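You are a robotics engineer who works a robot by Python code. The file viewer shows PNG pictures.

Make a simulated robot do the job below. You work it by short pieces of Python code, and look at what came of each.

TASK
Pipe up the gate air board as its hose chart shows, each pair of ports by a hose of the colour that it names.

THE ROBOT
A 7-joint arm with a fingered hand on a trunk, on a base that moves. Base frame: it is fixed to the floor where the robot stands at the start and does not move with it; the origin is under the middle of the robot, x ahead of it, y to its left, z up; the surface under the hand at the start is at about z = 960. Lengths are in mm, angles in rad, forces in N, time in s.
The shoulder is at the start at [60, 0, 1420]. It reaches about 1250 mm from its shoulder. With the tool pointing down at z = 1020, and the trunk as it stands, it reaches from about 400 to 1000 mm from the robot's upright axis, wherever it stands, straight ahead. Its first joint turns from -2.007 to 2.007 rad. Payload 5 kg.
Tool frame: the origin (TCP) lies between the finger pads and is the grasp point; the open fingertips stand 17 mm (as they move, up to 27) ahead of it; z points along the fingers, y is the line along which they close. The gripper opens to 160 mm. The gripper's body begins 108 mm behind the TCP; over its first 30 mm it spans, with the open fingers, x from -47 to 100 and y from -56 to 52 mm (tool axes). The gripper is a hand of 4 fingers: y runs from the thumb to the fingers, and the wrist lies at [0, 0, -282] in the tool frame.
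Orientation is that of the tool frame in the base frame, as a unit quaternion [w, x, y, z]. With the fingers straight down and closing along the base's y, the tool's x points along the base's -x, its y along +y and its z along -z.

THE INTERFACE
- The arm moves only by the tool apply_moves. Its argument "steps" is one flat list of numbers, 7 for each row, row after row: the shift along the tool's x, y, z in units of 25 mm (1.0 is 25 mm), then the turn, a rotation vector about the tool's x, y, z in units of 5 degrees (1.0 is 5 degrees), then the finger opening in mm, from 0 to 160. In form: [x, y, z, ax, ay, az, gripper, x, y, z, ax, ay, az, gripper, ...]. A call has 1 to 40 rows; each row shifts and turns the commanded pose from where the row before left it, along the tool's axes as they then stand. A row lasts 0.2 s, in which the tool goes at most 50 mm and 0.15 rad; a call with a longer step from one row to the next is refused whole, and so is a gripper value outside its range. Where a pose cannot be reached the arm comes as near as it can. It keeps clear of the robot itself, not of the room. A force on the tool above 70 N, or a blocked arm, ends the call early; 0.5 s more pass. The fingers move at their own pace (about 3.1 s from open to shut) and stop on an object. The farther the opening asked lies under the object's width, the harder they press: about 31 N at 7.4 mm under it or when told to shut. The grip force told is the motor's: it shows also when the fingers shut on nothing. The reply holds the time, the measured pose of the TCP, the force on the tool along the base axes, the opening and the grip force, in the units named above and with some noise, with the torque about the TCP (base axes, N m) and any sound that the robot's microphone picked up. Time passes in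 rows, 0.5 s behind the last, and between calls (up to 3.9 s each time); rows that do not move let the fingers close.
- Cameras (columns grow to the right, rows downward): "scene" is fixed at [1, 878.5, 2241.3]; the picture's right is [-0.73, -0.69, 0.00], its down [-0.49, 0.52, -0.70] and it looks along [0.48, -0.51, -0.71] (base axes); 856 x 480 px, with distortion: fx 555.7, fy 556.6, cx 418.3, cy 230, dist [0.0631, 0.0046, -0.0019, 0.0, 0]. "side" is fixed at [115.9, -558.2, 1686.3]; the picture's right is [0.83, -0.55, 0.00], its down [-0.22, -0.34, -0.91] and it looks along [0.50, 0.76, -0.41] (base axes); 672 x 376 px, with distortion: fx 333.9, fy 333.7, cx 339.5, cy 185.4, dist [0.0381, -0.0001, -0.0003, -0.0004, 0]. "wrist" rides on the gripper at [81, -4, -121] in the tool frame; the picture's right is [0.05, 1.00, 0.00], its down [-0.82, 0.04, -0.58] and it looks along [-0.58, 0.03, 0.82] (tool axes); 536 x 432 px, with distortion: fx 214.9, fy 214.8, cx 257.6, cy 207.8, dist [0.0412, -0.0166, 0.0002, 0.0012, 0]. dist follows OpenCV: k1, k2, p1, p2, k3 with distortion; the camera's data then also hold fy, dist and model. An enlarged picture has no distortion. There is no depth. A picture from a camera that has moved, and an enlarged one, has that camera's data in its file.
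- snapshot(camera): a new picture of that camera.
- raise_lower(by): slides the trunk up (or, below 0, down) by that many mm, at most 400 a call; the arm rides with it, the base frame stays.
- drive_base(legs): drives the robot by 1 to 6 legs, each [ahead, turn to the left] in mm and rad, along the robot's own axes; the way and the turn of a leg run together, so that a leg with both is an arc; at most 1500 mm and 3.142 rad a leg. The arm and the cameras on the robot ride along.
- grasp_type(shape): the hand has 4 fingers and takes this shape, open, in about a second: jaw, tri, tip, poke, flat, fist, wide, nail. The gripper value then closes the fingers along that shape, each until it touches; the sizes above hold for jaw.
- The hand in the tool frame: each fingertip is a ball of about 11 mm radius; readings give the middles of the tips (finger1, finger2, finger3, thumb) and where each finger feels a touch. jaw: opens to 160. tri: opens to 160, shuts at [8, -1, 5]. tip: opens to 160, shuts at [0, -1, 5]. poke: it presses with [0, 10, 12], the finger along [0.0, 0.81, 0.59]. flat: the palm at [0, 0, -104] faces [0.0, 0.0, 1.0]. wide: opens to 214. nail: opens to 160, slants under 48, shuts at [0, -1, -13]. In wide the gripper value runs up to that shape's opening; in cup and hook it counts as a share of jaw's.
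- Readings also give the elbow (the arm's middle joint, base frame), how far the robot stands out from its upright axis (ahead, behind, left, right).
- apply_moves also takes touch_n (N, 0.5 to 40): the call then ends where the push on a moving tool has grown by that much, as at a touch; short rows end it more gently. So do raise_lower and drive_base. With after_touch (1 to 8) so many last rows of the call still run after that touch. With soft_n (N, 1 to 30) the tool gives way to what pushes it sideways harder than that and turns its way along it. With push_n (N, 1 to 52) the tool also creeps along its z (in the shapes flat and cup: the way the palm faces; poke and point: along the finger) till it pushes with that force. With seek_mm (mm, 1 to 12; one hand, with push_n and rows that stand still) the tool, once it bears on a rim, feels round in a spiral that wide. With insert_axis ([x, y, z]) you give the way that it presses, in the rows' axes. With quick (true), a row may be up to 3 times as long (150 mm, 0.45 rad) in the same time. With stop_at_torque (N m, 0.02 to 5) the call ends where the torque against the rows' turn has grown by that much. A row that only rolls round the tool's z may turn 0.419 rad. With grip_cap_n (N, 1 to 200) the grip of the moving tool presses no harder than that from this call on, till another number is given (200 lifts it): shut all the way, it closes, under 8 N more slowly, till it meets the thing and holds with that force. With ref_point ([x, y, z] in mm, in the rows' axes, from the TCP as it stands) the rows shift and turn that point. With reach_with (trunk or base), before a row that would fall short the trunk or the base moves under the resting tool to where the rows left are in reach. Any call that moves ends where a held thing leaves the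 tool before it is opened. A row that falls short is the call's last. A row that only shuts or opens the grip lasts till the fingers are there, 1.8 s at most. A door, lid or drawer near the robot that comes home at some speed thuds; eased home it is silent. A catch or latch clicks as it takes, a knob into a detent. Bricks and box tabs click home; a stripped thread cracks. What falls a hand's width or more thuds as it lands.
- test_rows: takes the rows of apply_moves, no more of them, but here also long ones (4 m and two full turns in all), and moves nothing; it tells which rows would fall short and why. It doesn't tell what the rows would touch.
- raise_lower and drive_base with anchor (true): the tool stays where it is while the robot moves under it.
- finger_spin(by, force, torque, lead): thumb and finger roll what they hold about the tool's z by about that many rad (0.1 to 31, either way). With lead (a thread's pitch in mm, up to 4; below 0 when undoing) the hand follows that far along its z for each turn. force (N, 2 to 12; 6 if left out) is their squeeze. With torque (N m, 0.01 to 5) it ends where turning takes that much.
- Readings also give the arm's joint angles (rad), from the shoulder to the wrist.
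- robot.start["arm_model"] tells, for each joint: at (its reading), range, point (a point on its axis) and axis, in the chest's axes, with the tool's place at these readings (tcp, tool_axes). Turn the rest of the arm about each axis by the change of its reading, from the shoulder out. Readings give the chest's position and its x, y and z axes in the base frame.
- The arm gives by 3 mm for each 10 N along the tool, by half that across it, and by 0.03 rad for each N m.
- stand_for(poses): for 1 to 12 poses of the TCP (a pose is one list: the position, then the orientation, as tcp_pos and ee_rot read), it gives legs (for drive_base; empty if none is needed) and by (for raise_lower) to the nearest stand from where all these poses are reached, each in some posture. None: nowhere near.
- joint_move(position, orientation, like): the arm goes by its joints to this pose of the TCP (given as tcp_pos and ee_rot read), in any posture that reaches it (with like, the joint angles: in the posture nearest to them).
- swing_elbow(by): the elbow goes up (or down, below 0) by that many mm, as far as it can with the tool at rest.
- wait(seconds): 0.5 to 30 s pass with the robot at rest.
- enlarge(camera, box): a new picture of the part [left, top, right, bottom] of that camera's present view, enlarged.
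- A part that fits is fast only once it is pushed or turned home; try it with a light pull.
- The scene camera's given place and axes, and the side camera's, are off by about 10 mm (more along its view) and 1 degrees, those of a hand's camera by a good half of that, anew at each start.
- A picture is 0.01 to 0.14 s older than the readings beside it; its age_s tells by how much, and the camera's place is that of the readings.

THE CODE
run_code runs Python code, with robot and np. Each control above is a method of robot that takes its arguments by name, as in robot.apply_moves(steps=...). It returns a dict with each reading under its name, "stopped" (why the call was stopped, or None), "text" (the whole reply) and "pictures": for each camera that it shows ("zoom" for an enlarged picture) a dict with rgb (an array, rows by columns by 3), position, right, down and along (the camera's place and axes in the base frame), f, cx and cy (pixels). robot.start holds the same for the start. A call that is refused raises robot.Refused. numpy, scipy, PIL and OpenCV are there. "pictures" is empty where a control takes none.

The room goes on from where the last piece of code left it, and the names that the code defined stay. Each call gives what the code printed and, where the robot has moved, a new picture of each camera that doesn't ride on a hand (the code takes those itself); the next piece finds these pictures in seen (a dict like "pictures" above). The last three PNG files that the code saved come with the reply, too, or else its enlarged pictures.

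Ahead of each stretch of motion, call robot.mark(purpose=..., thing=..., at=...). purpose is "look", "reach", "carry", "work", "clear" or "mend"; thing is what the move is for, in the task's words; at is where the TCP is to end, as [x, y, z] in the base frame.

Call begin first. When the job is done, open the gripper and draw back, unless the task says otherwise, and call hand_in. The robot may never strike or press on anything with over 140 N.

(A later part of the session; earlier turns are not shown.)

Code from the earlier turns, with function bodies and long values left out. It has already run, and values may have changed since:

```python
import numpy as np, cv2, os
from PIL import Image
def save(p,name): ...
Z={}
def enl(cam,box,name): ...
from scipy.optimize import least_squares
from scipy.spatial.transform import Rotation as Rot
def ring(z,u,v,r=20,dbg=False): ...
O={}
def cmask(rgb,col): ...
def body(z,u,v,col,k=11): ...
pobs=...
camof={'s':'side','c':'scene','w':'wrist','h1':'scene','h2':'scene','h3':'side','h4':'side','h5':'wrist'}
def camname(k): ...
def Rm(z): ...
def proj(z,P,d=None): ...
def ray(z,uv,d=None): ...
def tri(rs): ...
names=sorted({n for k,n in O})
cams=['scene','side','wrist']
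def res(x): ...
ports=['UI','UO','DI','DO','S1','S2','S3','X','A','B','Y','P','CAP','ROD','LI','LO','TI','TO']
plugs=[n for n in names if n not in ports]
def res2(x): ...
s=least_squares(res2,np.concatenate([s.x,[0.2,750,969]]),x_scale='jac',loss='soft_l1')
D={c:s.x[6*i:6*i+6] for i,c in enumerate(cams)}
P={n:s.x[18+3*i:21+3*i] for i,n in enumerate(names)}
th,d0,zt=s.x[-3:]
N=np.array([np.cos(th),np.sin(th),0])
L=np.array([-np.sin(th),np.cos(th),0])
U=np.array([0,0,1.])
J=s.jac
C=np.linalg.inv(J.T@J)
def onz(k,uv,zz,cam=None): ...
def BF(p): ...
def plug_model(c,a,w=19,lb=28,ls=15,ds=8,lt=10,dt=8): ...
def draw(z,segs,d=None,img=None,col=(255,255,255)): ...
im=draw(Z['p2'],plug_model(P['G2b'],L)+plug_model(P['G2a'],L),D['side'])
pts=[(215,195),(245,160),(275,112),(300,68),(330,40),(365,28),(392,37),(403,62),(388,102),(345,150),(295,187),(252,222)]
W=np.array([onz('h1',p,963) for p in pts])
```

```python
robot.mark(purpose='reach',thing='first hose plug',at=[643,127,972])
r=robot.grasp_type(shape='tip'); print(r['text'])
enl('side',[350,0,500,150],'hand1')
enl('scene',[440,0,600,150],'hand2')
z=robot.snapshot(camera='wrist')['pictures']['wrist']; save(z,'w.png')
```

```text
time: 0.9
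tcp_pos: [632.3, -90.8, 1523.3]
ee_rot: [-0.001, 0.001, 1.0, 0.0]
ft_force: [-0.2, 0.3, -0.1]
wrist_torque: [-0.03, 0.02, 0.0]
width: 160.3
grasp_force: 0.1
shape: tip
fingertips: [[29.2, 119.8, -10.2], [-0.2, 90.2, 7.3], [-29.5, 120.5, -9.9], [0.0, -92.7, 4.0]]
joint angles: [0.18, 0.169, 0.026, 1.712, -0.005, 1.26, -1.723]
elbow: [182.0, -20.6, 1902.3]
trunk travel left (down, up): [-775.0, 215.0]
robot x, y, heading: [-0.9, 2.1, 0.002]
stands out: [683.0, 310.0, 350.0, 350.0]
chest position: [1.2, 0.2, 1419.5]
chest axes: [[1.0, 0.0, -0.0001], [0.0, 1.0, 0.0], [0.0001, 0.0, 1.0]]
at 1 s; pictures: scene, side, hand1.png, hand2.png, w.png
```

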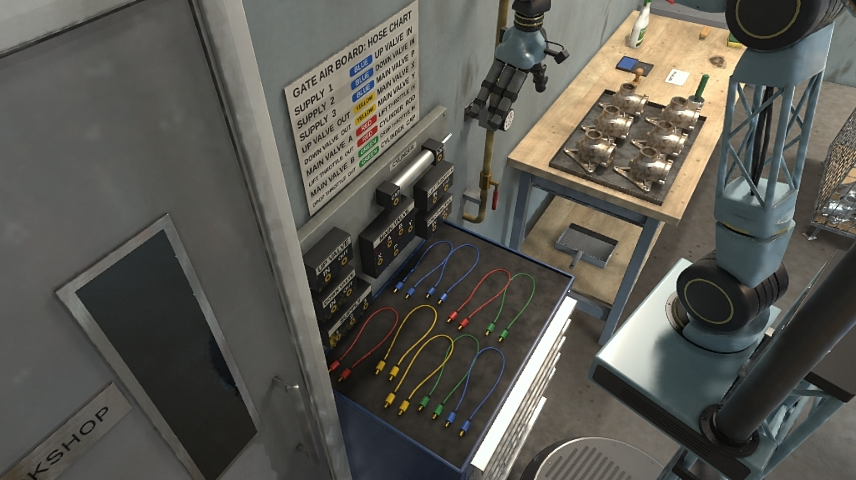

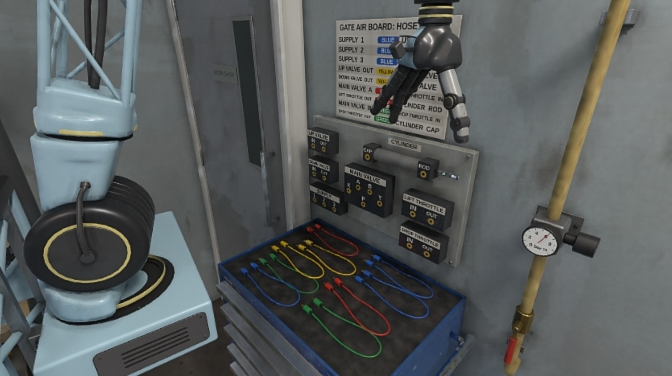

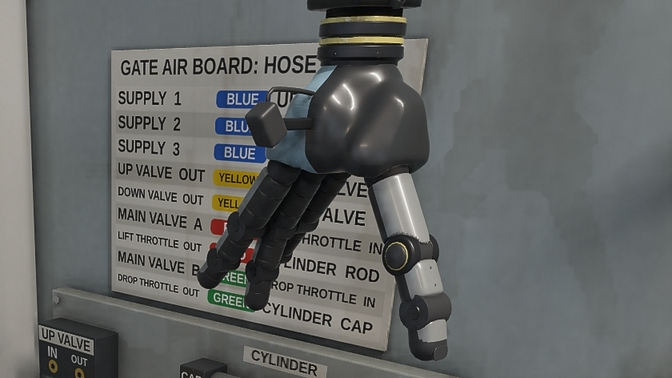

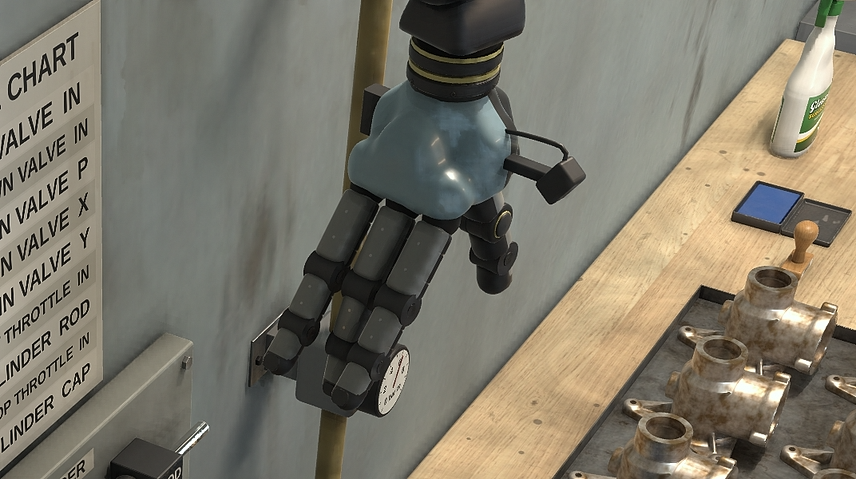

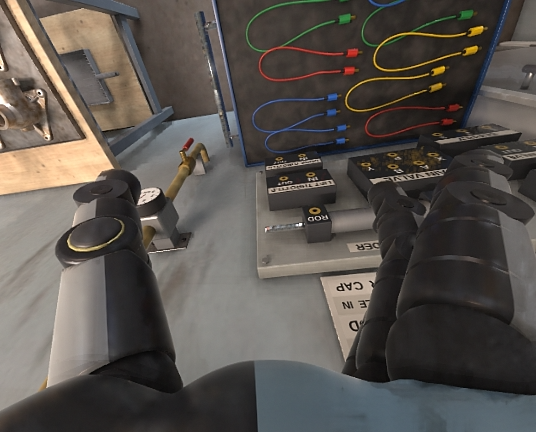

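```python
def onN(k,uv,nn=757.6):
    p,v=ray(Z[k],uv,D[camname(k)]); return p+v*(nn-p@N)/(v@N)
B_={'UP':('s1',[(76,27),(205,62),(209,183),(79,138)]),'DOWN':('s1',[(81,197),(207,243),(211,357),(84,304)]),'CAP':('s1',[(409,121),(465,139),(461,226),(406,209)]),
'SUP':('s2',[(88,118),(266,198),(268,305),(91,218)]),'MAIN':('s2',[(298,5),(546,92),(533,320),(296,215)]),'LIFT':('s3',[(442,71),(427,198),(204,103)]),'DROP':('s3',[(199,163),(414,260),(401,375),(190,270)]),'ROD':('s4',[(203,155),(273,175),(265,276),(195,254)])}
for n,(k,ps) in B_.items(): print(n,[BF(onN(k,p))[1:].tolist() for p in ps])
def onL(k,uv,ll):
    p,v=ray(Z[k],uv,D[camname(k)]); return p+v*(ll-p@L)/(v@L)
print('back of main',BF(onL('s2',(601,66),onN('s2',(546,92))@L)))
print('plate corners',BF(onN('s4',(565,100),815)),BF(onN('s4',(535,112),802)),BF(onN('s3',(490,378),802)))
# tray corners by two cameras
print('corner near-left',BF(tri([ray(Z['h3'],(10,195),D['side']),ray(enl('scene',[400,400,540,480],'t1'),(0,0),D['scene'])])))
enl('scene',[400,200,600,320],'t2'); enl('side',[200,0,400,260],'t3')
```

```text
UP [[354.4, 1377.8], [240.6, 1378.5], [238.2, 1307.0], [355.4, 1307.7]]
DOWN [[355.5, 1269.2], [240.4, 1269.3], [237.9, 1196.8], [356.4, 1196.7]]
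CAP [[86.6, 1377.5], [48.9, 1376.4], [48.9, 1329.7], [86.7, 1329.4]]
SUP [[355.0, 1159.4], [190.8, 1158.9], [188.8, 1087.0], [355.7, 1086.7]]
MAIN [[165.8, 1288.2], [-9.5, 1288.3], [-10.6, 1157.1], [165.8, 1156.5]]
LIFT [[-208.9, 1268.6], [-210.9, 1196.6], [-73.2, 1197.6]]
DROP [[-73.4, 1159.0], [-208.9, 1158.3], [-211.1, 1086.8], [-73.7, 1087.2]]
ROD [[-112.8, 1377.0], [-148.8, 1376.9], [-150.8, 1329.1], [-114.0, 1328.9]]
back of main [ 803.6   -9.5 1289.3]
plate corners [ 815.  -247.1 1421.4] [ 802.  -240.8 1417.7] [ 802.  -240.4 1077. ]
corner near-left [ 463.7  370.8 1011.9]
at 1 s; pictures: t1.png, t2.png, t3.png
```

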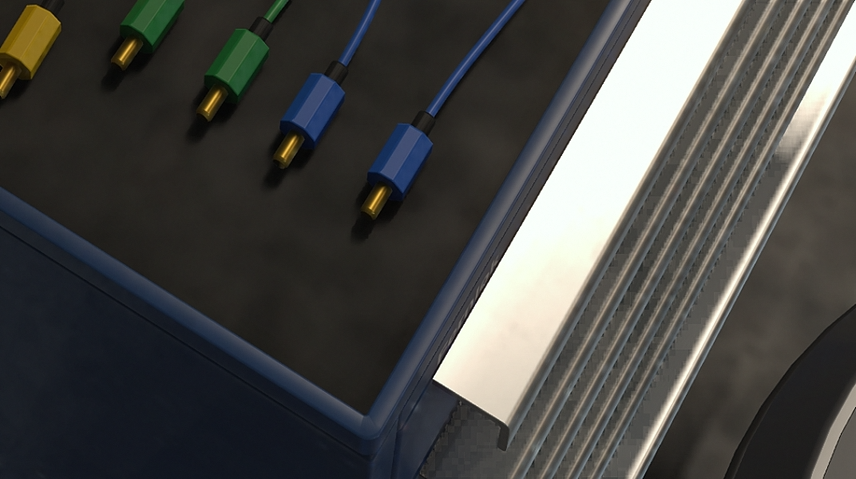

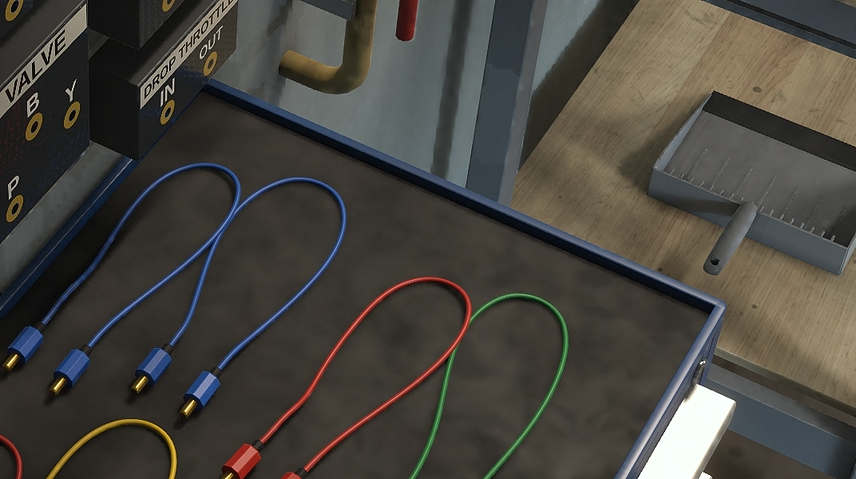

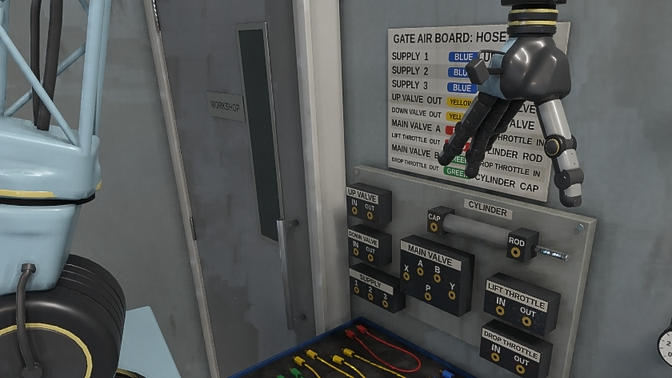

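```python
print('rim corner',BF(tri([ray(Z['h3'],(14,196),D['side']),ray(Z['t1'],(370,426),D['scene'])])) if camof.update({'t1':'scene','t2':'scene','t3':'side'}) is None else 0)
from scipy.interpolate import CubicSpline, PchipInterpolator
from scipy.spatial.transform import RotationSpline, Slerp
S={'r':r}
def Wp(n,l,z): return n*N+l*L+z*U
def q2R(q): return Rot.from_quat([q[1],q[2],q[3],q[0]]).as_matrix()
def R2q(R): q=Rot.from_matrix(R).as_quat(); return [q[3],q[0],q[1],q[2]]
def cur(): return np.array(S['r']['tcp_pos'],float),q2R(S['r']['ee_rot'])
def rot(ax,deg): ax=np.asarray(ax,float); return Rot.from_rotvec(ax/np.linalg.norm(ax)*np.radians(deg)).as_matrix()
def handR(a,alpha=55,rho=0,psi=0):
    # a: plug direction; alpha: lean; rho: roll that lifts the spare fingers; psi: clockwise yaw
    a=np.asarray(a,float)/np.linalg.norm(a); a=rot(U,-psi)@a
    l=np.cross(U,a); l/=np.linalg.norm(l); u=np.cross(a,l); al=np.radians(alpha)
    z=np.sin(al)*a-np.cos(al)*u; x=np.cos(al)*a+np.sin(al)*u
    return rot(a,-rho)@np.column_stack([x,np.cross(z,x),z])
PC=np.array([0,-1,5.])
def path(wps,v=200,w=0.6,start=None,ease=True,nmin=2):
    # wps: list of (pos,R,opening); smooth curve through them, eased at both ends
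    p0,R0=start if start else cur()
    g0=S.get('g',160)
    ps=[p0]+[np.asarray(x[0],float) for x in wps]; Rs=[R0]+[x[1] for x in wps]; gs=[g0]+[x[2] for x in wps]
    dt=[max(np.linalg.norm(ps[i+1]-ps[i])/v,Rot.from_matrix(Rs[i].T@Rs[i+1]).magnitude()/w,0.05) for i in range(len(wps))]
    t=np.concatenate([[0],np.cumsum(dt)])
    cs=PchipInterpolator(t,np.array(ps)); rs=RotationSpline(t,Rot.from_matrix(np.array(Rs))) if len(t)>2 else Slerp(t,Rot.from_matrix(np.array(Rs)))
    tt=np.linspace(0,t[-1],400); pp=cs(tt); rr=rs(tt)
    ds=np.maximum(np.linalg.norm(np.diff(pp,axis=0),axis=1)/v,(rr[:-1].inv()*rr[1:]).magnitude()/w)+1e-9
    sc=np.concatenate([[0],np.cumsum(ds)]); T=sc[-1]
    ne=2 if ease else 0
    n=max(int(np.ceil(T/0.2))+ne,nmin)
    wt=np.ones(n)
    if ease and n>=5: wt[0]=wt[-1]=0.35; wt[1]=wt[-2]=0.72
    elif ease and n>=3: wt[0]=wt[-1]=0.55
    ti=np.interp(np.cumsum(wt)/wt.sum()*T,sc,tt); ti[-1]=t[-1]
    return [(cs(x),rs(x).as_matrix(),float(np.interp(x,t,gs))) for x in ti]
def rows(poses,start=None):
    p,R=start if start else cur(); out=[]
    for q,Q,g in poses:
        out+=list(R.T@(q-p)/25)+list(np.degrees(Rot.from_matrix(R.T@Q).as_rotvec())/5)+[g]; p,R=q,Q
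    return [float(x) for x in out]
def show(r):
    p,R=np.array(r['tcp_pos']),q2R(r['ee_rot'])
    print('t',r['time'],'stop',r['stopped'],'tcpBF',BF(p),'F',BF(np.array(r['ft_force'])),'w',r['width'],'gf',r['grasp_force'],'q',np.round(r['joint angles'],2))
    for ln in r['text'].split('\n'):
        if ln.split(':')[0] not in ('time','tcp_pos','ee_rot','ft_force','wrist_torque','width','grasp_force','shape','joint angles','elbow','trunk travel left (down, up)','robot x, y, heading','stands out','chest position','chest axes'): print('  ',ln)
def run(poses,**kw):
    assert len(poses)<=40,len(poses)
    r=robot.apply_moves(steps=rows(poses),**kw); S['r']=r; S['g']=poses[-1][2]; S['goal']=poses[-1]; show(r)
    p,R=cur(); print('   err',BF(p-poses[-1][0]),np.degrees(Rot.from_matrix(R@poses[-1][1].T).as_rotvec()).round(2))
    return r
# clearance model
BOX={'UP':(757.6,803,238,356,1307,1379),'DOWN':(757.6,803,238,356,1197,1269),'SUP':(757.6,803,189,356,1087,1159),'MAIN':(757.6,803,-11,166,1157,1289),
'CYL':(757.6,803,-205,87,1329,1378),'LIFT':(757.6,803,-211,-73,1197,1269),'DROP':(757.6,803,-211,-73,1087,1159),'plate':(802,830,-247,390,1070,1422),'wall':(824,900,-900,900,0,2500),'frame':(790,900,410,520,0,2500),
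'tray':(365,824,-280,390,0,962),'rimB':(812,824,-280,390,0,976),'rimF':(365,378,-280,390,0,976),'rimL':(365,824,376,390,0,976),'rimR':(365,824,-280,-266,0,976)}
def handpts(g):
    H=[]
    def cap(nm,a,b,r0,r1,n=6):
        for s_ in np.linspace(0,1,n): H.append((nm,np.array(a)*(1-s_)+np.array(b)*s_,r0+(r1-r0)*s_))
    cap('f2',[0,g/2+11,6],[0,45,-110],11,14); cap('th',[0,-g/2-13,4],[0,-42,-110],11,15)
    cap('f1',[29.5,120,-10],[30,45,-110],11,15,8); cap('f3',[-29.5,120,-10],[-30,45,-110],11,15,8)
    for x in(-35,35):
        for y in(-42,42): cap('palm',[x,y,-119],[x,y,-155],15,15,2)
    cap('cam',[88,-4,-120],[88,-4,-128],16,16,2); cap('wr',[0,0,-180],[0,0,-230],40,50,2); H.append(('wr',np.array([0,0,-282.]),70))
    return H
MB=np.array([N,L,U])
def clear(poses,skip=(),top=5):
    best={}
    for i,(p,R,g) in enumerate(poses):
        for nm,c,rr in handpts(g):
            q=MB@(p+R@c)
            for b,(a0,a1,b0,b1,c0,c1) in BOX.items():
                if (nm,b) in skip: continue
                d=np.maximum(np.array([a0,b0,c0])-q,q-np.array([a1,b1,c1]))
                dd=(np.linalg.norm(np.maximum(d,0)) if d.max()>0 else d.max())-rr
                if dd<best.get((nm,b),(1e9,))[0]: best[nm,b]=(round(float(dd),1),i)
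    print(sorted([(v,k) for k,v in best.items()])[:top])
Rg=handR(L,55,10,3); print(Rg.round(2))
tg=P['B3b']-3*L+np.array([0,0,6])-Rg@PC
hov=tg+60*U-25*N-15*L
mid=Wp(590,-90,1250)
p0,R0=cur(); Rmid=Slerp([0,1],Rot.from_matrix([R0,Rg]))(0.65).as_matrix()
ps=path([(mid,Rmid,70),(hov,Rg,30)],v=220,w=0.65); print(len(ps)); clear(ps); clear([(tg,Rg,28)],top=8)
print(robot.test_rows(steps=rows(ps+[(tg,Rg,30)]))['text'])
Ri=handR(N,55,0,3); pi_=P['S3']-15*N-Ri@PC; clear([(pi_,Ri,16)],top=8)
print(robot.test_rows(steps=rows([(hov,Rg,30),(tg,Rg,30),(pi_,Ri,16)]))['text'])
```

```text
rim corner [374.8 392.7 965.3]
[[-0.22  0.97 -0.02]
 [ 0.55  0.14  0.82]
 [ 0.81  0.17 -0.56]]
16
[((11.2, 13), ('f3', 'DROP')), ((24.8, 13), ('f1', 'MAIN')), ((29.7, 10), ('f3', 'LIFT')), ((36.5, 15), ('f1', 'DROP')), ((44.0, 14), ('f3', 'plate'))]
[((0.3, 0), ('th', 'tray')), ((8.2, 0), ('f2', 'tray')), ((9.9, 0), ('f3', 'tray')), ((25.5, 0), ('f3', 'rimB')), ((34.9, 0), ('palm', 'tray')), ((36.9, 0), ('f3', 'wall')), ((40.1, 0), ('f1', 'plate')), ((41.4, 0), ('f1', 'DROP'))]
every row is in reach
fingertips at the last pose, as now bent (base frame): [[756.0, 146.0, 1031.0], [733.0, 139.0, 992.0], [769.0, 113.0, 983.0], [555.0, 110.0, 962.0]]
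[((3.8, 0), ('th', 'SUP')), ((4.3, 0), ('f2', 'SUP')), ((16.1, 0), ('f1', 'MAIN')), ((48.2, 0), ('th', 'plate')), ((48.7, 0), ('f2', 'plate')), ((49.4, 0), ('f2', 'MAIN')), ((50.2, 0), ('f1', 'plate')), ((52.1, 0), ('cam', 'DOWN'))]
every row is in reach
fingertips at the last pose, as now bent (base frame): [[707.0, 241.0, 1136.0], [700.0, 270.0, 1102.0], [673.0, 236.0, 1087.0], [671.0, 451.0, 1104.0]]
at 1 s; pictures: scene, side
```

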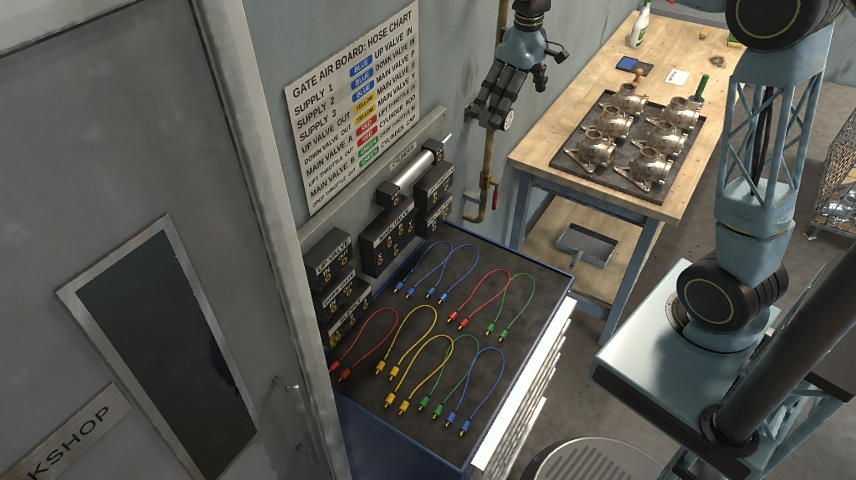

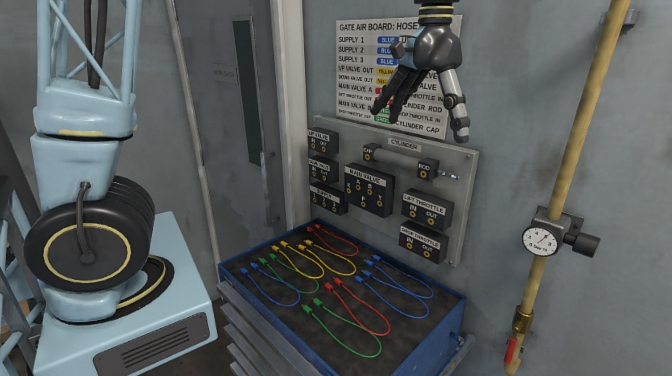

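```python
robot.mark(purpose='reach',thing='plug of a blue hose',at=tg.round().tolist())
hov=tg+75*U-45*N-20*L
mid=Wp(570,-100,1250)
ps=path([(mid,Rmid,70),(hov,Rg,30)],v=220,w=0.65); clear(ps)
r=run(ps)
z=robot.snapshot(camera='wrist')['pictures']['wrist']; Z['v1']=z; save(z,'w.png')
```

```text
[((23.7, 13), ('f3', 'DROP')), ((40.2, 12), ('f1', 'MAIN')), ((43.8, 10), ('f3', 'LIFT')), ((46.6, 14), ('f1', 'DROP')), ((60.9, 14), ('f3', 'plate'))]
t 4.5 stop None tcpBF [ 610.   -26.3 1054.8] F [0.  0.1 0.2] w 29.5 gf 0.1 q [ 0.39  1.    0.17  1.97  1.07  0.92 -1.51]
   fingertips: [[29.7, 122.2, -13.9], [0.4, 23.3, 5.0], [-30.3, 123.3, -13.7], [0.5, -26.0, 4.5]]
   joints allow a turn about the tool's z of: [4.538, -3.142]
   err [-1.3  2.4 -0.4] [0.09 0.15 0.45]
at 4 s; pictures: scene, side, w.png
```

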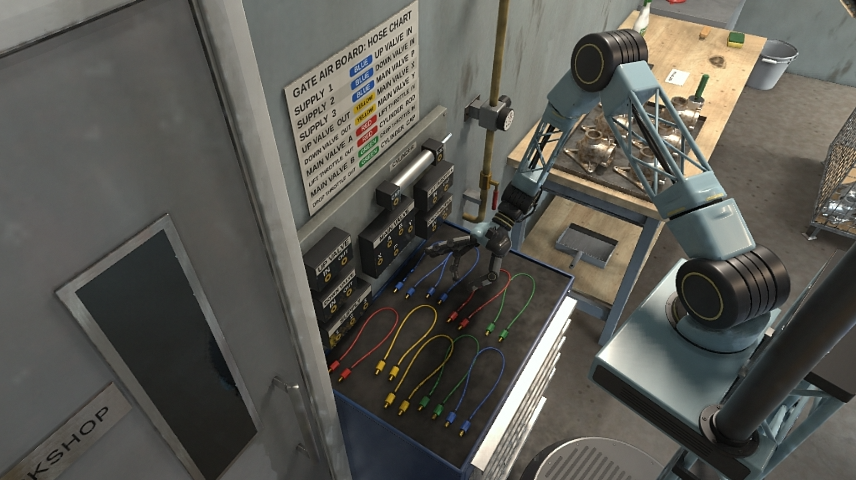

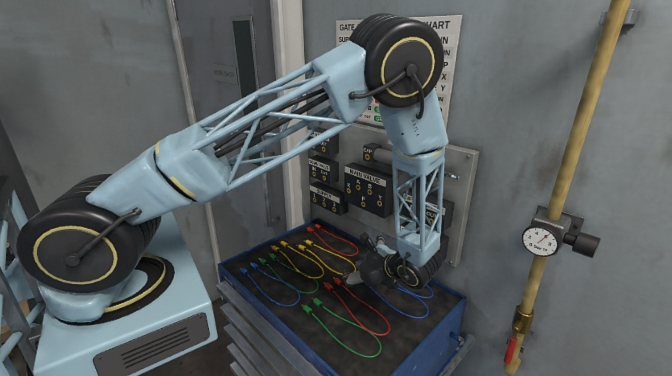

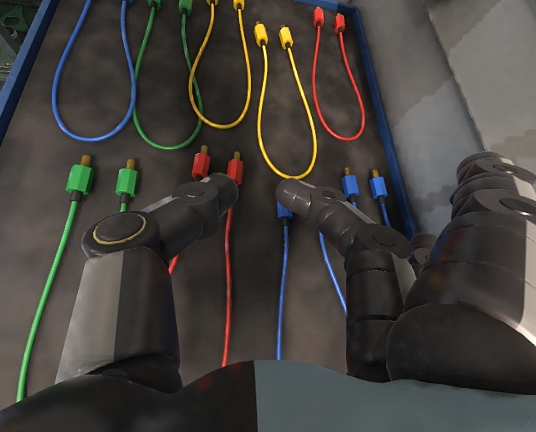

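```python
print(r['text'])
rr=robot.snapshot(camera='wrist'); print([k for k in rr.keys()], rr.get('tcp_pos'), rr.get('ee_rot'))
camof.update({'v':'wrist'})
enl('scene',[410,200,530,300],'hand2')
enl('wrist',[160,130,400,250],'v1a')
enl('wrist',[130,0,370,120],'v1b')
```

```text
time: 4.5
tcp_pos: [603.3, 93.6, 1054.8]
ee_rot: [-0.3, 0.545, 0.696, 0.358]
ft_force: [0.0, 0.1, 0.2]
wrist_torque: [-0.03, 0.01, 0.01]
width: 29.5
grasp_force: 0.1
shape: tip
fingertips: [[29.7, 122.2, -13.9], [0.4, 23.3, 5.0], [-30.3, 123.3, -13.7], [0.5, -26.0, 4.5]]
joint angles: [0.391, 0.997, 0.168, 1.97, 1.068, 0.915, -1.508]
elbow: [469.9, -163.5, 1653.4]
joints allow a turn about the tool's z of: [4.538, -3.142]
trunk travel left (down, up): [-775.0, 215.0]
robot x, y, heading: [-0.9, 2.1, 0.002]
stands out: [747.0, 310.0, 350.0, 350.0]
chest position: [1.1, 0.1, 1419.0]
chest axes: [[1.0, 0.0, 0.0], [0.0, 1.0, 0.0], [0.0, 0.0, 1.0]]
['stopped', 'text', 'taken', 'pictures'] None None
at 4 s; pictures: hand2.png, v1a.png, v1b.png
```

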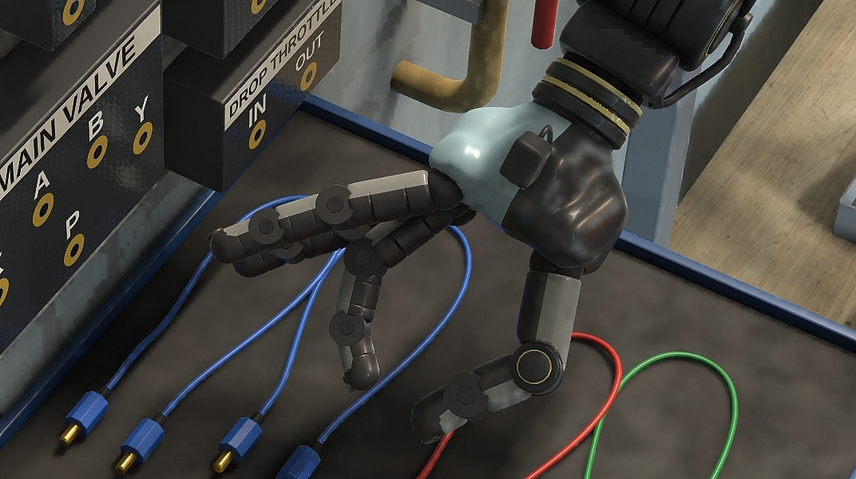

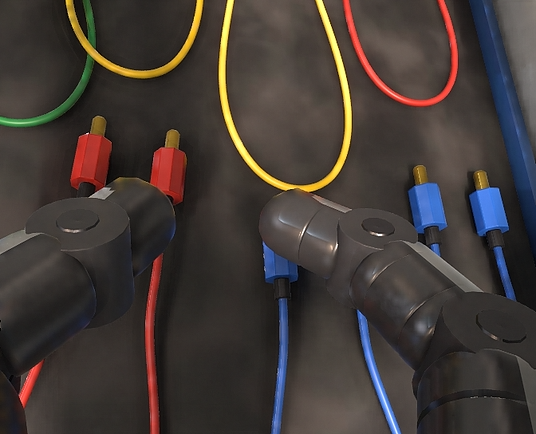

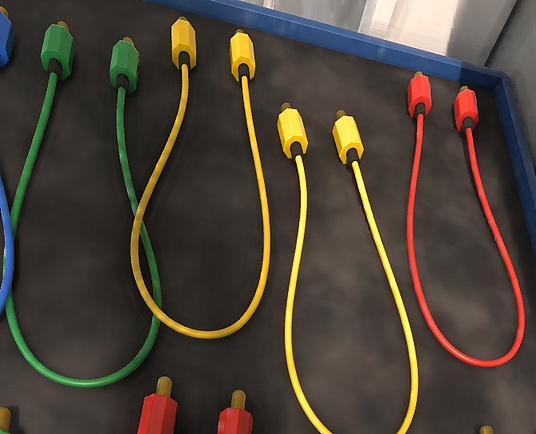

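```python
enl('wrist',[320,155,409,227],'v1c')
enl('wrist',[55,140,144,212],'v1d')
enl('wrist',[175,135,264,207],'v1e')
p_,R_=cur()
def T(p): return (R_.T@(p-p_)).round(1)
camof['hand2']='scene'
for nm,a,b in [('f2dip',(378,226),(347,327)),('f2pip',(503,324),(362,258)),('thdip',(78,219),(466,394))]:
    print(nm,T(tri([ray(Z['v1a'],a,D['wrist']),ray(Z['hand2'],b,D['scene'])])))
print('thpip',T(tri([ray(Z['v1'],(120,229),D['wrist']),ray(Z['hand2'],(536,366),D['scene'])])))
```

```text
f2dip [ 12.1  40.2 -10.1]
f2pip [ 13.4  54.9 -48.6]
thdip [ 13.7 -39.1 -14.5]
thpip [ 14.2 -64.2 -49.4]
at 4 s; pictures: v1c.png, v1d.png, v1e.png
```

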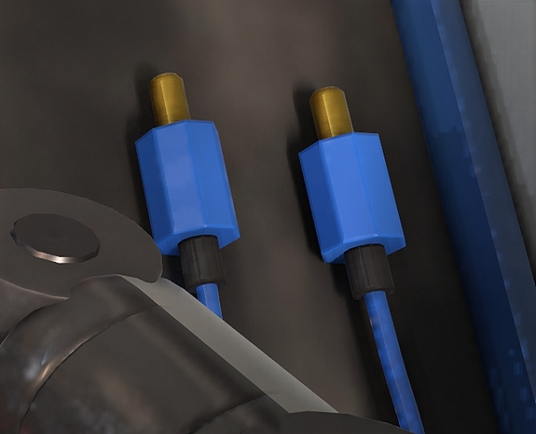

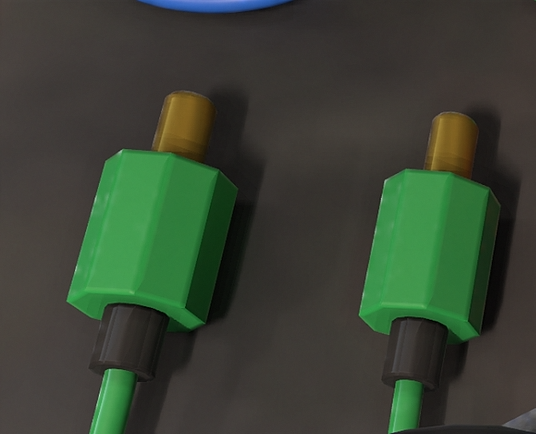

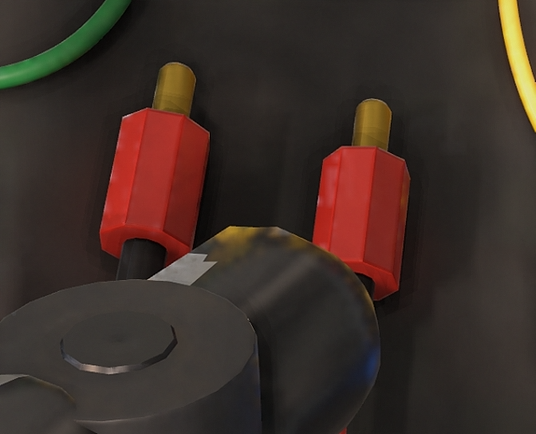

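```python
from scipy.ndimage import map_coordinates, gaussian_filter
from scipy.spatial import ConvexHull
DIM=np.array([16.,23.,6.5,13.])  # flats, body length, stem dia, stem length
def chroma(rgb,col):
    f=rgb.astype(float); r_,g_,b_=f[...,0],f[...,1],f[...,2]
    c={'R':r_-g_,'G':g_-r_,'B':b_-r_,'Y':(r_+g_)/2-b_}[col]
    return np.clip(c/(f.max(-1)+40),0,0.45)
def frame(a,roll=0):
    a=a/np.linalg.norm(a); s_=np.cross(U,a); s_/=np.linalg.norm(s_); u=np.cross(a,s_)
    return a,np.cos(roll)*s_+np.sin(roll)*u,-np.sin(roll)*s_+np.cos(roll)*u
def plugpts(c,a,roll,dim):
    a,s_,u=frame(a,roll); w,lb,ds,ls=dim
    def circ(x,r,n,ph): t=ph+np.arange(n)*2*np.pi/n; return c+a*x+r*(np.outer(np.cos(t),s_)+np.outer(np.sin(t),u))
    ro=w/2/np.cos(np.pi/8)
    body=np.vstack([circ(-lb/2,ro,8,np.pi/8),circ(lb/2,ro,8,np.pi/8)])
    stem=np.vstack([circ(lb/2,ds/2,16,0),circ(lb/2+ls-0.8,ds/2,16,0),circ(lb/2+ls,ds/2-0.8,16,0)])
    boot=np.vstack([circ(-lb/2,4,16,0),circ(-lb/2-9,4,16,0)])
    return np.vstack([body,stem,boot])
PARTS=[slice(0,16),slice(16,64),slice(64,96)]
def edges(z,d,c,a,roll,dim,col,rng=10,step=4):
    X=plugpts(c,a,roll,dim); uv=proj(z,X,d); H,Wd=z['rgb'].shape[:2]
    hulls=[np.arange(96)[s_][ConvexHull(uv[s_]).vertices] for s_ in PARTS]
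    polys=[uv[h].astype(np.float32) for h in hulls]
    z.setdefault('ch',{})
    out=[]
    for pi,cc in((0,col),(1,'Y')):
        if cc not in z['ch']: z['ch'][cc]=gaussian_filter(chroma(z['rgb'],cc),1.0)
        im=z['ch'][cc]; h=hulls[pi]; cen=uv[h].mean(0)
        for i,j in zip(h,np.roll(h,-1)):
            e=uv[j]-uv[i]; ln=np.linalg.norm(e)
            if ln<0.3: continue
            n=np.array([e[1],-e[0]])/ln
            if n@(uv[i]-cen)<0: n=-n
            m=max(int(ln/step),1)
            for t in (np.arange(m)+.5)/m:
                p=uv[i]+t*e
                if not(3<p[0]<Wd-4 and 3<p[1]<H-4): continue
                if any(cv2.pointPolygonTest(polys[k],(float(p[0]),float(p[1])),True)>-2 for k in range(3) if k!=pi): continue
                ss=np.arange(-rng-2,rng+2.01,0.5); q=p+np.outer(ss,n)
                pr=map_coordinates(im,[q[:,1],q[:,0]],order=1,mode='nearest')
                g=pr[:-8]-pr[8:]; k=np.argmax(g)
                if g[k]<0.10 or k==0 or k==len(g)-1: continue
                lo,hi=max(k-3,0),min(k+4,len(g)); wv=np.clip(g[lo:hi]-0.6*g[k],0,None); so=(ss[4:-4][lo:hi]*wv).sum()/wv.sum()
                out.append((i,j,t,*(p+so*n),*n,min(ln/m/step,1)**.5))
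    return np.array(out).reshape(-1,8)
def eres(z,d,X,E):
    if len(E)==0: return np.zeros(0)
    uv=proj(z,X,d); i,j=E[:,0].astype(int),E[:,1].astype(int); p=uv[i]*(1-E[:,2:3])+uv[j]*E[:,2:3]
    return ((p-E[:,3:5])*E[:,5:7]).sum(1)*E[:,7]
def avec(yaw,pit=0): return np.cos(pit)*(np.cos(yaw)*N+np.sin(yaw)*L)+np.sin(pit)*U
def overlay(z,d,c,a,roll,E=None,img=None,dim=None):
    im=z['rgb'].copy() if img is None else img
    uv=proj(z,plugpts(c,a,roll,DIM if dim is None else dim),d)
    for s_ in PARTS:
        q=uv[s_][ConvexHull(uv[s_]).vertices]; cv2.polylines(im,[(q*16).astype(np.int32)],True,(255,255,255),1,cv2.LINE_AA,4)
    if E is not None:
        for e in E: cv2.circle(im,(int(round(e[3])),int(round(e[4]))),1,(255,0,255),-1)
    return im
new={'v1c':{'B2b':(188,187),'B2a':(352,195)},'v1d':{'G2b':(152,240),'G2a':(430,255)},'v1e':{'R2b':(155,185),'R2a':(362,218)},
'v1b':{'G1b':(58,50),'G1a':(125,66),'Y2b':(184,44),'Y2a':(242,56),'Y1b':(293,133),'Y1a':(348,140),'R1b':(419,97),'R1a':(466,111)}}
for k,d in new.items():
    for n,uv in d.items():
        print(k,n,(proj(Z[k],P[n],D['wrist'])-uv).round(0),end=';'); O[k,n]=np.array(uv,float)
def sig(k,n): return 0.6 if n in ports else 2.0
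def resb(x):
    D={c:x[6*i:6*i+6] for i,c in enumerate(cams)}
    P={n:x[18+3*i:21+3*i] for i,n in enumerate(names)}
    r=[]
    for (k,n),c in O.items(): r+=list((proj(Z[k],P[n],D[camname(k)])-c)/sig(k,n))
    for c in cams: r+=list(D[c]/((0.55 if c=='wrist' else 1)*np.array([6,6,10,.012,.012,.012])))
    th,d0,zt=x[-3:]; nn=np.array([np.cos(th),np.sin(th),0])
    r+=[(P[n]@nn-d0)/0.4 for n in ports]+[(P[n][2]-zt)/0.5 for n in plugs]
    return np.array(r)
s=least_squares(resb,s.x,x_scale='jac',loss='soft_l1')
D={c:s.x[6*i:6*i+6] for i,c in enumerate(cams)}; P={n:s.x[18+3*i:21+3*i] for i,n in enumerate(names)}
print(); print(np.sqrt(np.mean(resb(s.x)**2)),s.x[-3:])
for c in cams: print(c,D[c][:3].round(1),np.degrees(D[c][3:]).round(2))
print(BF(P['B3b']),BF(P['S3']))
```

```text
v1c B2b [-14.   0.];v1c B2a [-14.   2.];v1d G2b [-25.   3.];v1d G2a [-22.   3.];v1e R2b [-17.   5.];v1e R2a [-19.   7.];v1b G1b [-5.  2.];v1b G1a [-5.  1.];v1b Y2b [-5.  0.];v1b Y2a [-5.  1.];v1b Y1b [-6.  0.];v1b Y1a [-6. -0.];v1b R1b [-4. -1.];v1b R1a [-5. -1.];
0.3016589225493601 [1.96363249e-01 7.60676302e+02 9.68410444e+02]
scene [-2.3  1.2 -2.9] [0.02 0.87 0.3 ]
side [ 0.2  1.  -2.3] [ 0.1  -0.07  0.1 ]
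wrist [-0.9  3.1 -0. ] [ 0.37 -0.28 -0.63]
[659.   -2.4 968.5] [ 760.8  219.  1101.3]
at 4 s; pictures: none, as the robot has not moved
```

```python
pv=[(k,n) for (k,n) in O if n in plugs]
yaw={n:np.pi/2 for n in plugs}
def unpack(x):
    D={c:x[6*i:6*i+6] for i,c in enumerate(cams)}; o=18
    th,d0,zt=x[o:o+3]; dim=x[o+3:o+7]; o+=7
    nn=np.array([np.cos(th),np.sin(th),0]); ll=np.array([-np.sin(th),np.cos(th),0])
    P={};Y={}
    for n in ports: P[n]=d0*nn+x[o]*ll+x[o+1]*U; o+=2
    for n in plugs: P[n]=np.array([x[o],x[o+1],zt]); Y[n]=x[o+2]; o+=3
    return D,P,Y,dim
th,d0,zt=s.x[-3:]; ll=np.array([-np.sin(th),np.cos(th),0])
x=np.concatenate([s.x[:18],[th,d0,zt],DIM]+[[P[n]@ll,P[n][2]] for n in ports]+[[P[n][0],P[n][1],np.pi/2] for n in plugs])
for it,rng in enumerate([9,6,4]):
    D,P,yaw,dim=unpack(x)
    EE={(k,n):edges(Z[k],D[camname(k)],P[n],avec(yaw[n]),0,dim,n[0],rng*(1.6 if k in('v1c','v1d','v1e') else 1)) for k,n in pv}
    def rb(x):
        D,P,Y,dim=unpack(x); r=[]
        X={n:plugpts(P[n],avec(Y[n]),0,dim) for n in plugs}
        for (k,n),E in EE.items(): r.append(eres(Z[k],D[camname(k)],X[n],E)/1.5)
        for (k,n),c in O.items():
            if n in ports: r.append((proj(Z[k],P[n],D[camname(k)])-c)/0.5)
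        for c in cams: r.append(D[c]/((0.55 if c=='wrist' else 1)*np.array([6,6,10,.012,.012,.012])))
        return np.concatenate(r)
    sb=least_squares(rb,x,x_scale='jac',loss='soft_l1',max_nfev=12); x=sb.x
    print(np.sqrt(np.mean(rb(x)**2)),x[18:25].round(3))
D,P,yaw,DIM=unpack(x); XB=x.copy()
for c in cams: print(c,D[c][:3].round(1),np.degrees(D[c][3:]).round(2))
for n in plugs: print(n,BF(P[n]),round(np.degrees(yaw[n]),1),end=' | ')
print()
for n in ports: print(n,BF(P[n]),end=' | ')
ims=[]
for k in ['v1c','v1d']:
    im=None
    for n in new[k]: im=overlay(Z[k],D['wrist'],P[n],avec(yaw[n]),0,EE[k,n],im)
    ims.append(im)
Image.fromarray(np.hstack(ims)).save('o1.png')
im=None
for n in pobs['h2']: im=overlay(Z['h2'],D['scene'],P[n],avec(yaw[n]),0,None,im)
Image.fromarray(im).save('o2.png')
```

```text
1.1279892984509952 [1.96000e-01 7.58090e+02 9.71619e+02 1.58450e+01 2.37600e+01 6.65400e+00
 1.36120e+01]
0.5570276312352314 [1.95000e-01 7.57805e+02 9.71840e+02 1.58470e+01 2.38730e+01 6.68000e+00
 1.38010e+01]
0.5095639067152298 [1.95000e-01 7.57631e+02 9.72025e+02 1.58510e+01 2.38910e+01 6.68200e+00
 1.38140e+01]
scene [-2.3 -0.9  8.3] [-0.    0.79  0.2 ]
side [-2.8 -0.3  2.9] [-0.   -0.19  0.08]
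wrist [ 0.4  0.5 -3.1] [ 0.61 -0.24 -0.75]
B1a [458.  295.6 972. ] 90.2 | B1b [418.8 295.4 972. ] 90.0 | B2a [789.   30.2 972. ] 90.8 | B2b [748.7  29.9 972. ] 91.2 | B3a [699.5  -1.9 972. ] 90.1 | B3b [658.9  -2.2 972. ] 90.0 | G1a [532.6 295.4 972. ] 88.9 | G1b [492.9 295.6 972. ] 89.4 | G2a [497.  17. 972.] 89.8 | G2b [457.5  16.9 972. ] 89.5 | R1a [782.2 335.7 972. ] 84.7 | R1b [743.2 338.3 972. ] 84.8 | R2a [603.3  38.  972. ] 84.3 | R2b [565.7  41.8 972. ] 83.6 | Y1a [681.1 273.2 972. ] 98.6 | Y1b [641.6 267.7 972. ] 98.8 | Y2a [608.2 333.8 972. ] 94.0 | Y2b [568.3 331.6 972. ] 93.7 | 
UI [ 758.3  323.8 1327. ] | UO [ 758.1  268.  1326.9] | DI [ 758.3  323.9 1217.5] | DO [ 758.1  268.3 1217.6] | S1 [ 758.3  326.1 1108. ] | S2 [ 758.2  271.5 1108.1] | S3 [ 758.   216.6 1108. ] | X [ 757.9  144.7 1207.5] | A [ 757.8  101.9 1233.2] | B [ 757.7   52.  1233.2] | Y [ 757.7    9.1 1207.3] | P [ 757.8   76.8 1179.6] | CAP [ 757.8   66.9 1347.7] | ROD [ 757.4 -132.2 1347.6] | LI [ 757.4 -112.2 1217.3] | LO [ 757.3 -171.9 1217.3] | TI [ 757.4 -112.1 1107.9] | TO [ 757.3 -171.8 1107.8] |
at 4 s; pictures: o1.png, o2.png
```

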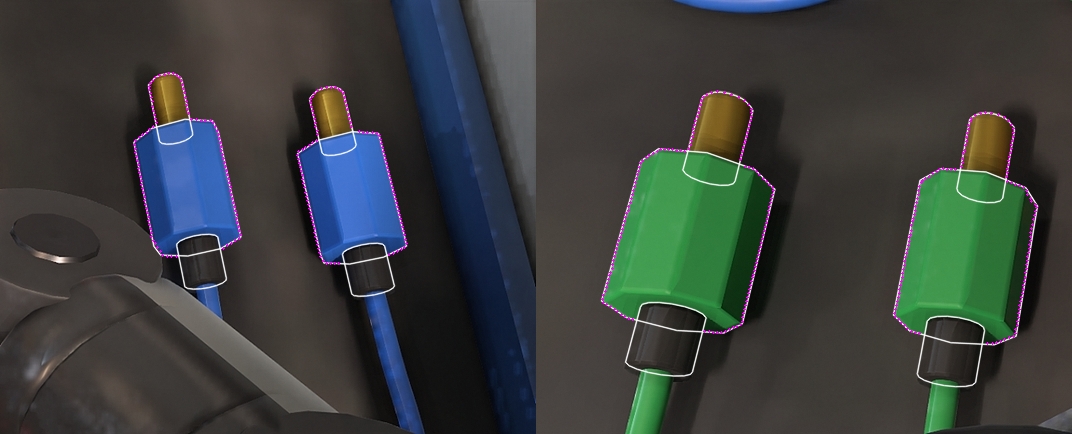

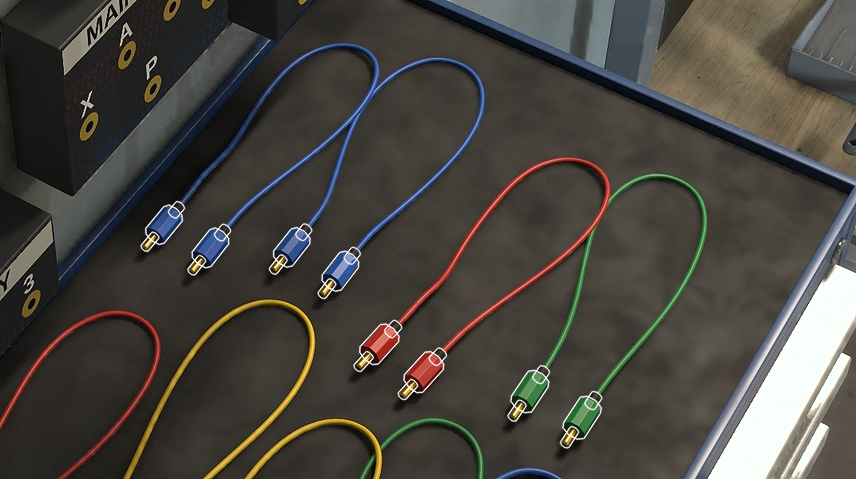

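```python
def rb2(x):
    D,P,Y,dim=unpack(x)
    ex=[(P[a][2]-P[b][2]-110)/0.05 for a,b in [('UI','DI'),('DI','S1'),('LI','TI'),('LO','TO'),('UO','DO')]]+[(x[20]-968)/0.7]
    return np.concatenate([rb(x),ex])
sb=least_squares(rb2,XB,x_scale='jac',loss='soft_l1',max_nfev=12); XB=sb.x
D,P,yaw,DIM=unpack(XB); print(np.sqrt(np.mean(rb(XB)**2)),XB[18:25].round(3))
for c in cams: print(c,D[c][:3].round(1),np.degrees(D[c][3:]).round(2))
print(BF(P['B3b']),BF(P['S3']))
def handpts(g):
    H=[]
    def cap(nm,a,b,r0,r1,n=6):
        for s_ in np.linspace(0,1,n): H.append((nm,np.array(a)*(1-s_)+np.array(b)*s_,r0+(r1-r0)*s_))
    h=g/2
    cap('f2',[0,h+10,5],[0,h+25,-10],11,12,3);cap('f2',[0,h+25,-10],[0,48+h/2,-48],12,14,4);cap('f2',[0,48+h/2,-48],[0,42,-110],14,14,4)
    cap('th',[0,-h-12,4.5],[0,-h-25,-14],11,12,3);cap('th',[0,-h-25,-14],[0,-57-h/2,-49],12,16,4);cap('th',[0,-57-h/2,-49],[0,-42,-110],16,16,4)
    cap('f1',[30,122.5,-14],[30,42,-110],11,14,8); cap('f3',[-30,123,-14],[-30,42,-110],11,14,8)
    for x in(-35,35):
        for y in(-42,42): cap('palm',[x,y,-119],[x,y,-155],15,15,2)
    cap('cam',[88,-4,-120],[88,-4,-128],16,16,2); cap('wr',[0,0,-180],[0,0,-230],40,50,2); H.append(('wr',np.array([0,0,-282.]),70))
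    return H
a=avec(yaw['B3b']); Rg=handR(a,55,8,3)
tg=P['B3b']-3*a+6*U-1.5*N-Rg@PC
ps=path([(tg+45*U-15*N-6*L,Rg,27),(tg+20*U,Rg,24)],v=150); clear(ps)
r=run(ps)
enl('wrist',[195,140,335,240],'v2')
z=Z['v2']; p_,R_=cur()
im=overlay(z,D['wrist'],P['B3b'],a,0)
for f in (1,3):
    c=p_+R_@np.array(r['fingertips'][f]); uv=proj(z,c,D['wrist']); rad=11*z['f']/np.linalg.norm(c-z['position']); cv2.circle(im,tuple(uv.round().astype(int)),int(rad),(0,255,0),1)
Image.fromarray(im).save('o1.png')
```

```text
0.5170362425371715 [1.95000e-01 7.57643e+02 9.72019e+02 1.58510e+01 2.38910e+01 6.68200e+00
 1.38150e+01]
scene [-2.3 -0.9  8.1] [-0.    0.79  0.2 ]
side [-2.8 -0.4  2.7] [-0.   -0.19  0.08]
wrist [ 0.4  0.5 -3. ] [ 0.61 -0.24 -0.75]
[658.8  -2.2 972. ] [ 758.1  216.6 1108. ]
[((22.1, 4), ('th', 'tray')), ((22.3, 3), ('f1', 'plate')), ((28.2, 4), ('f2', 'tray')), ((28.7, 3), ('f1', 'DROP')), ((28.7, 4), ('f3', 'tray'))]
t 6.0 stop None tcpBF [ 658.5   -9.5 1001.6] F [-0.2  0.   0.8] w 24.7 gf 0.0 q [ 0.32  1.12  0.17  1.82  1.08  0.91 -1.44]
   fingertips: [[30.6, 119.0, -9.8], [0.1, 21.8, 6.3], [-30.9, 118.5, -10.3], [0.8, -25.5, 4.7]]
   joints allow a turn about the tool's z of: [4.538, -3.142]
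   err [ 0.8 -0.2  0.6] [ 0.06 -0.45 -0.47]
at 6 s; pictures: scene, side, v2.png, o1.png
```

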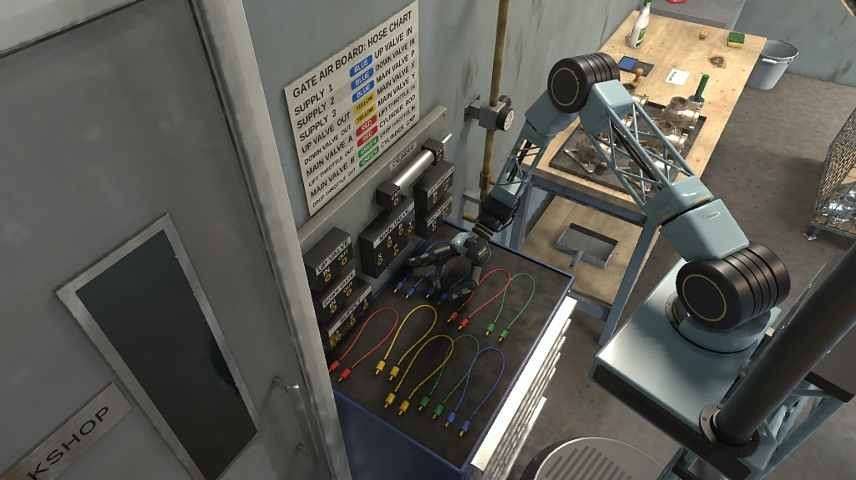

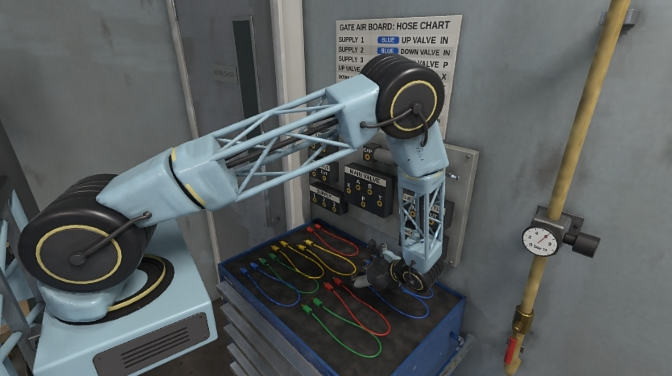

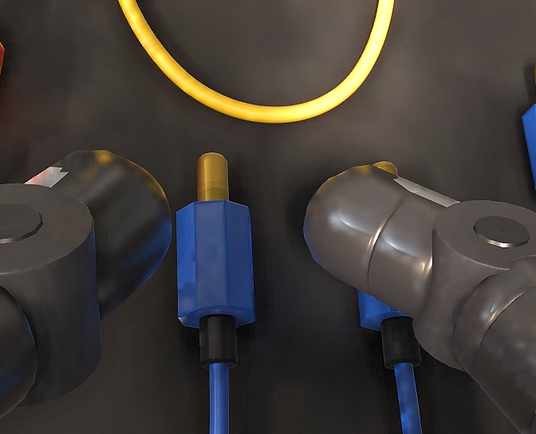

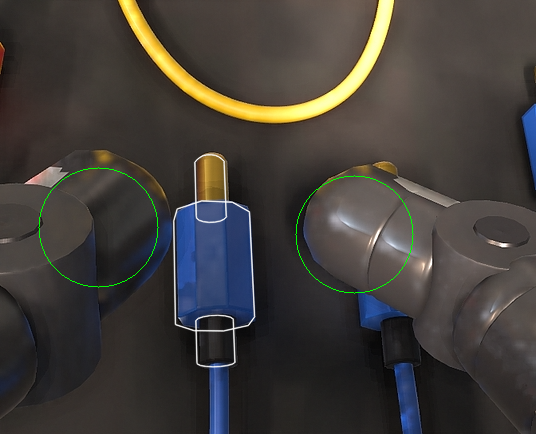

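```python
def line(p1,R1,g,steps,start=None):
    p0,R0=start if start else cur(); out=[]; tot=np.linalg.norm(p1-p0); s_=0; sl=Slerp([0,1],Rot.from_matrix([R0,R1])); i=0
    while s_<tot-1e-6:
        s_=min(s_+steps[min(i,len(steps)-1)],tot); i+=1
        out.append((p0+(p1-p0)*s_/tot,sl(min(s_/tot*2,1)).as_matrix(),g))
    return out
p_,R_=cur(); e=tg.copy(); e[2]=973
ps=line(e,Rg,24,[4,5,4,2.5,1.5])
r=run(ps,touch_n=3); print(r['text'].split('\n')[3:5])
enl('wrist',[195,140,335,240],'v3')
enl('scene',[410,250,480,310],'hand2')
```

```text
t 8.4 stop stopped in row 10: the force on the tool changed by as much as was asked; the commanded pose now lies on the row's line, as far along as the tool got tcpBF [658.6 -12.  980.9] F [-0.3 -0.8  3. ] w 22.9 gf 0.0 q [ 0.32  1.16  0.16  1.78  1.07  0.91 -1.44]
   fingertips: [[30.2, 116.5, -8.1], [0.2, 21.9, 7.1], [-30.2, 118.8, -9.0], [0.8, -25.5, 4.7]]
   touch: [-, -, -, [-7.7, -28.0, 19.6]]
   joints allow a turn about the tool's z of: [4.538, -2.967]
   stopped in row 10: the force on the tool changed by as much as was asked; the commanded pose now lies on the row's line, as far along as the tool got
   err [ 0.9 -2.6  7.9] [-0.4   0.01  0.31]
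['ft_force: [-0.1, -0.8, 3.0]', 'wrist_torque: [-0.04, 0.07, 0.02]']
at 8 s; pictures: scene, side, v3.png, hand2.png
```

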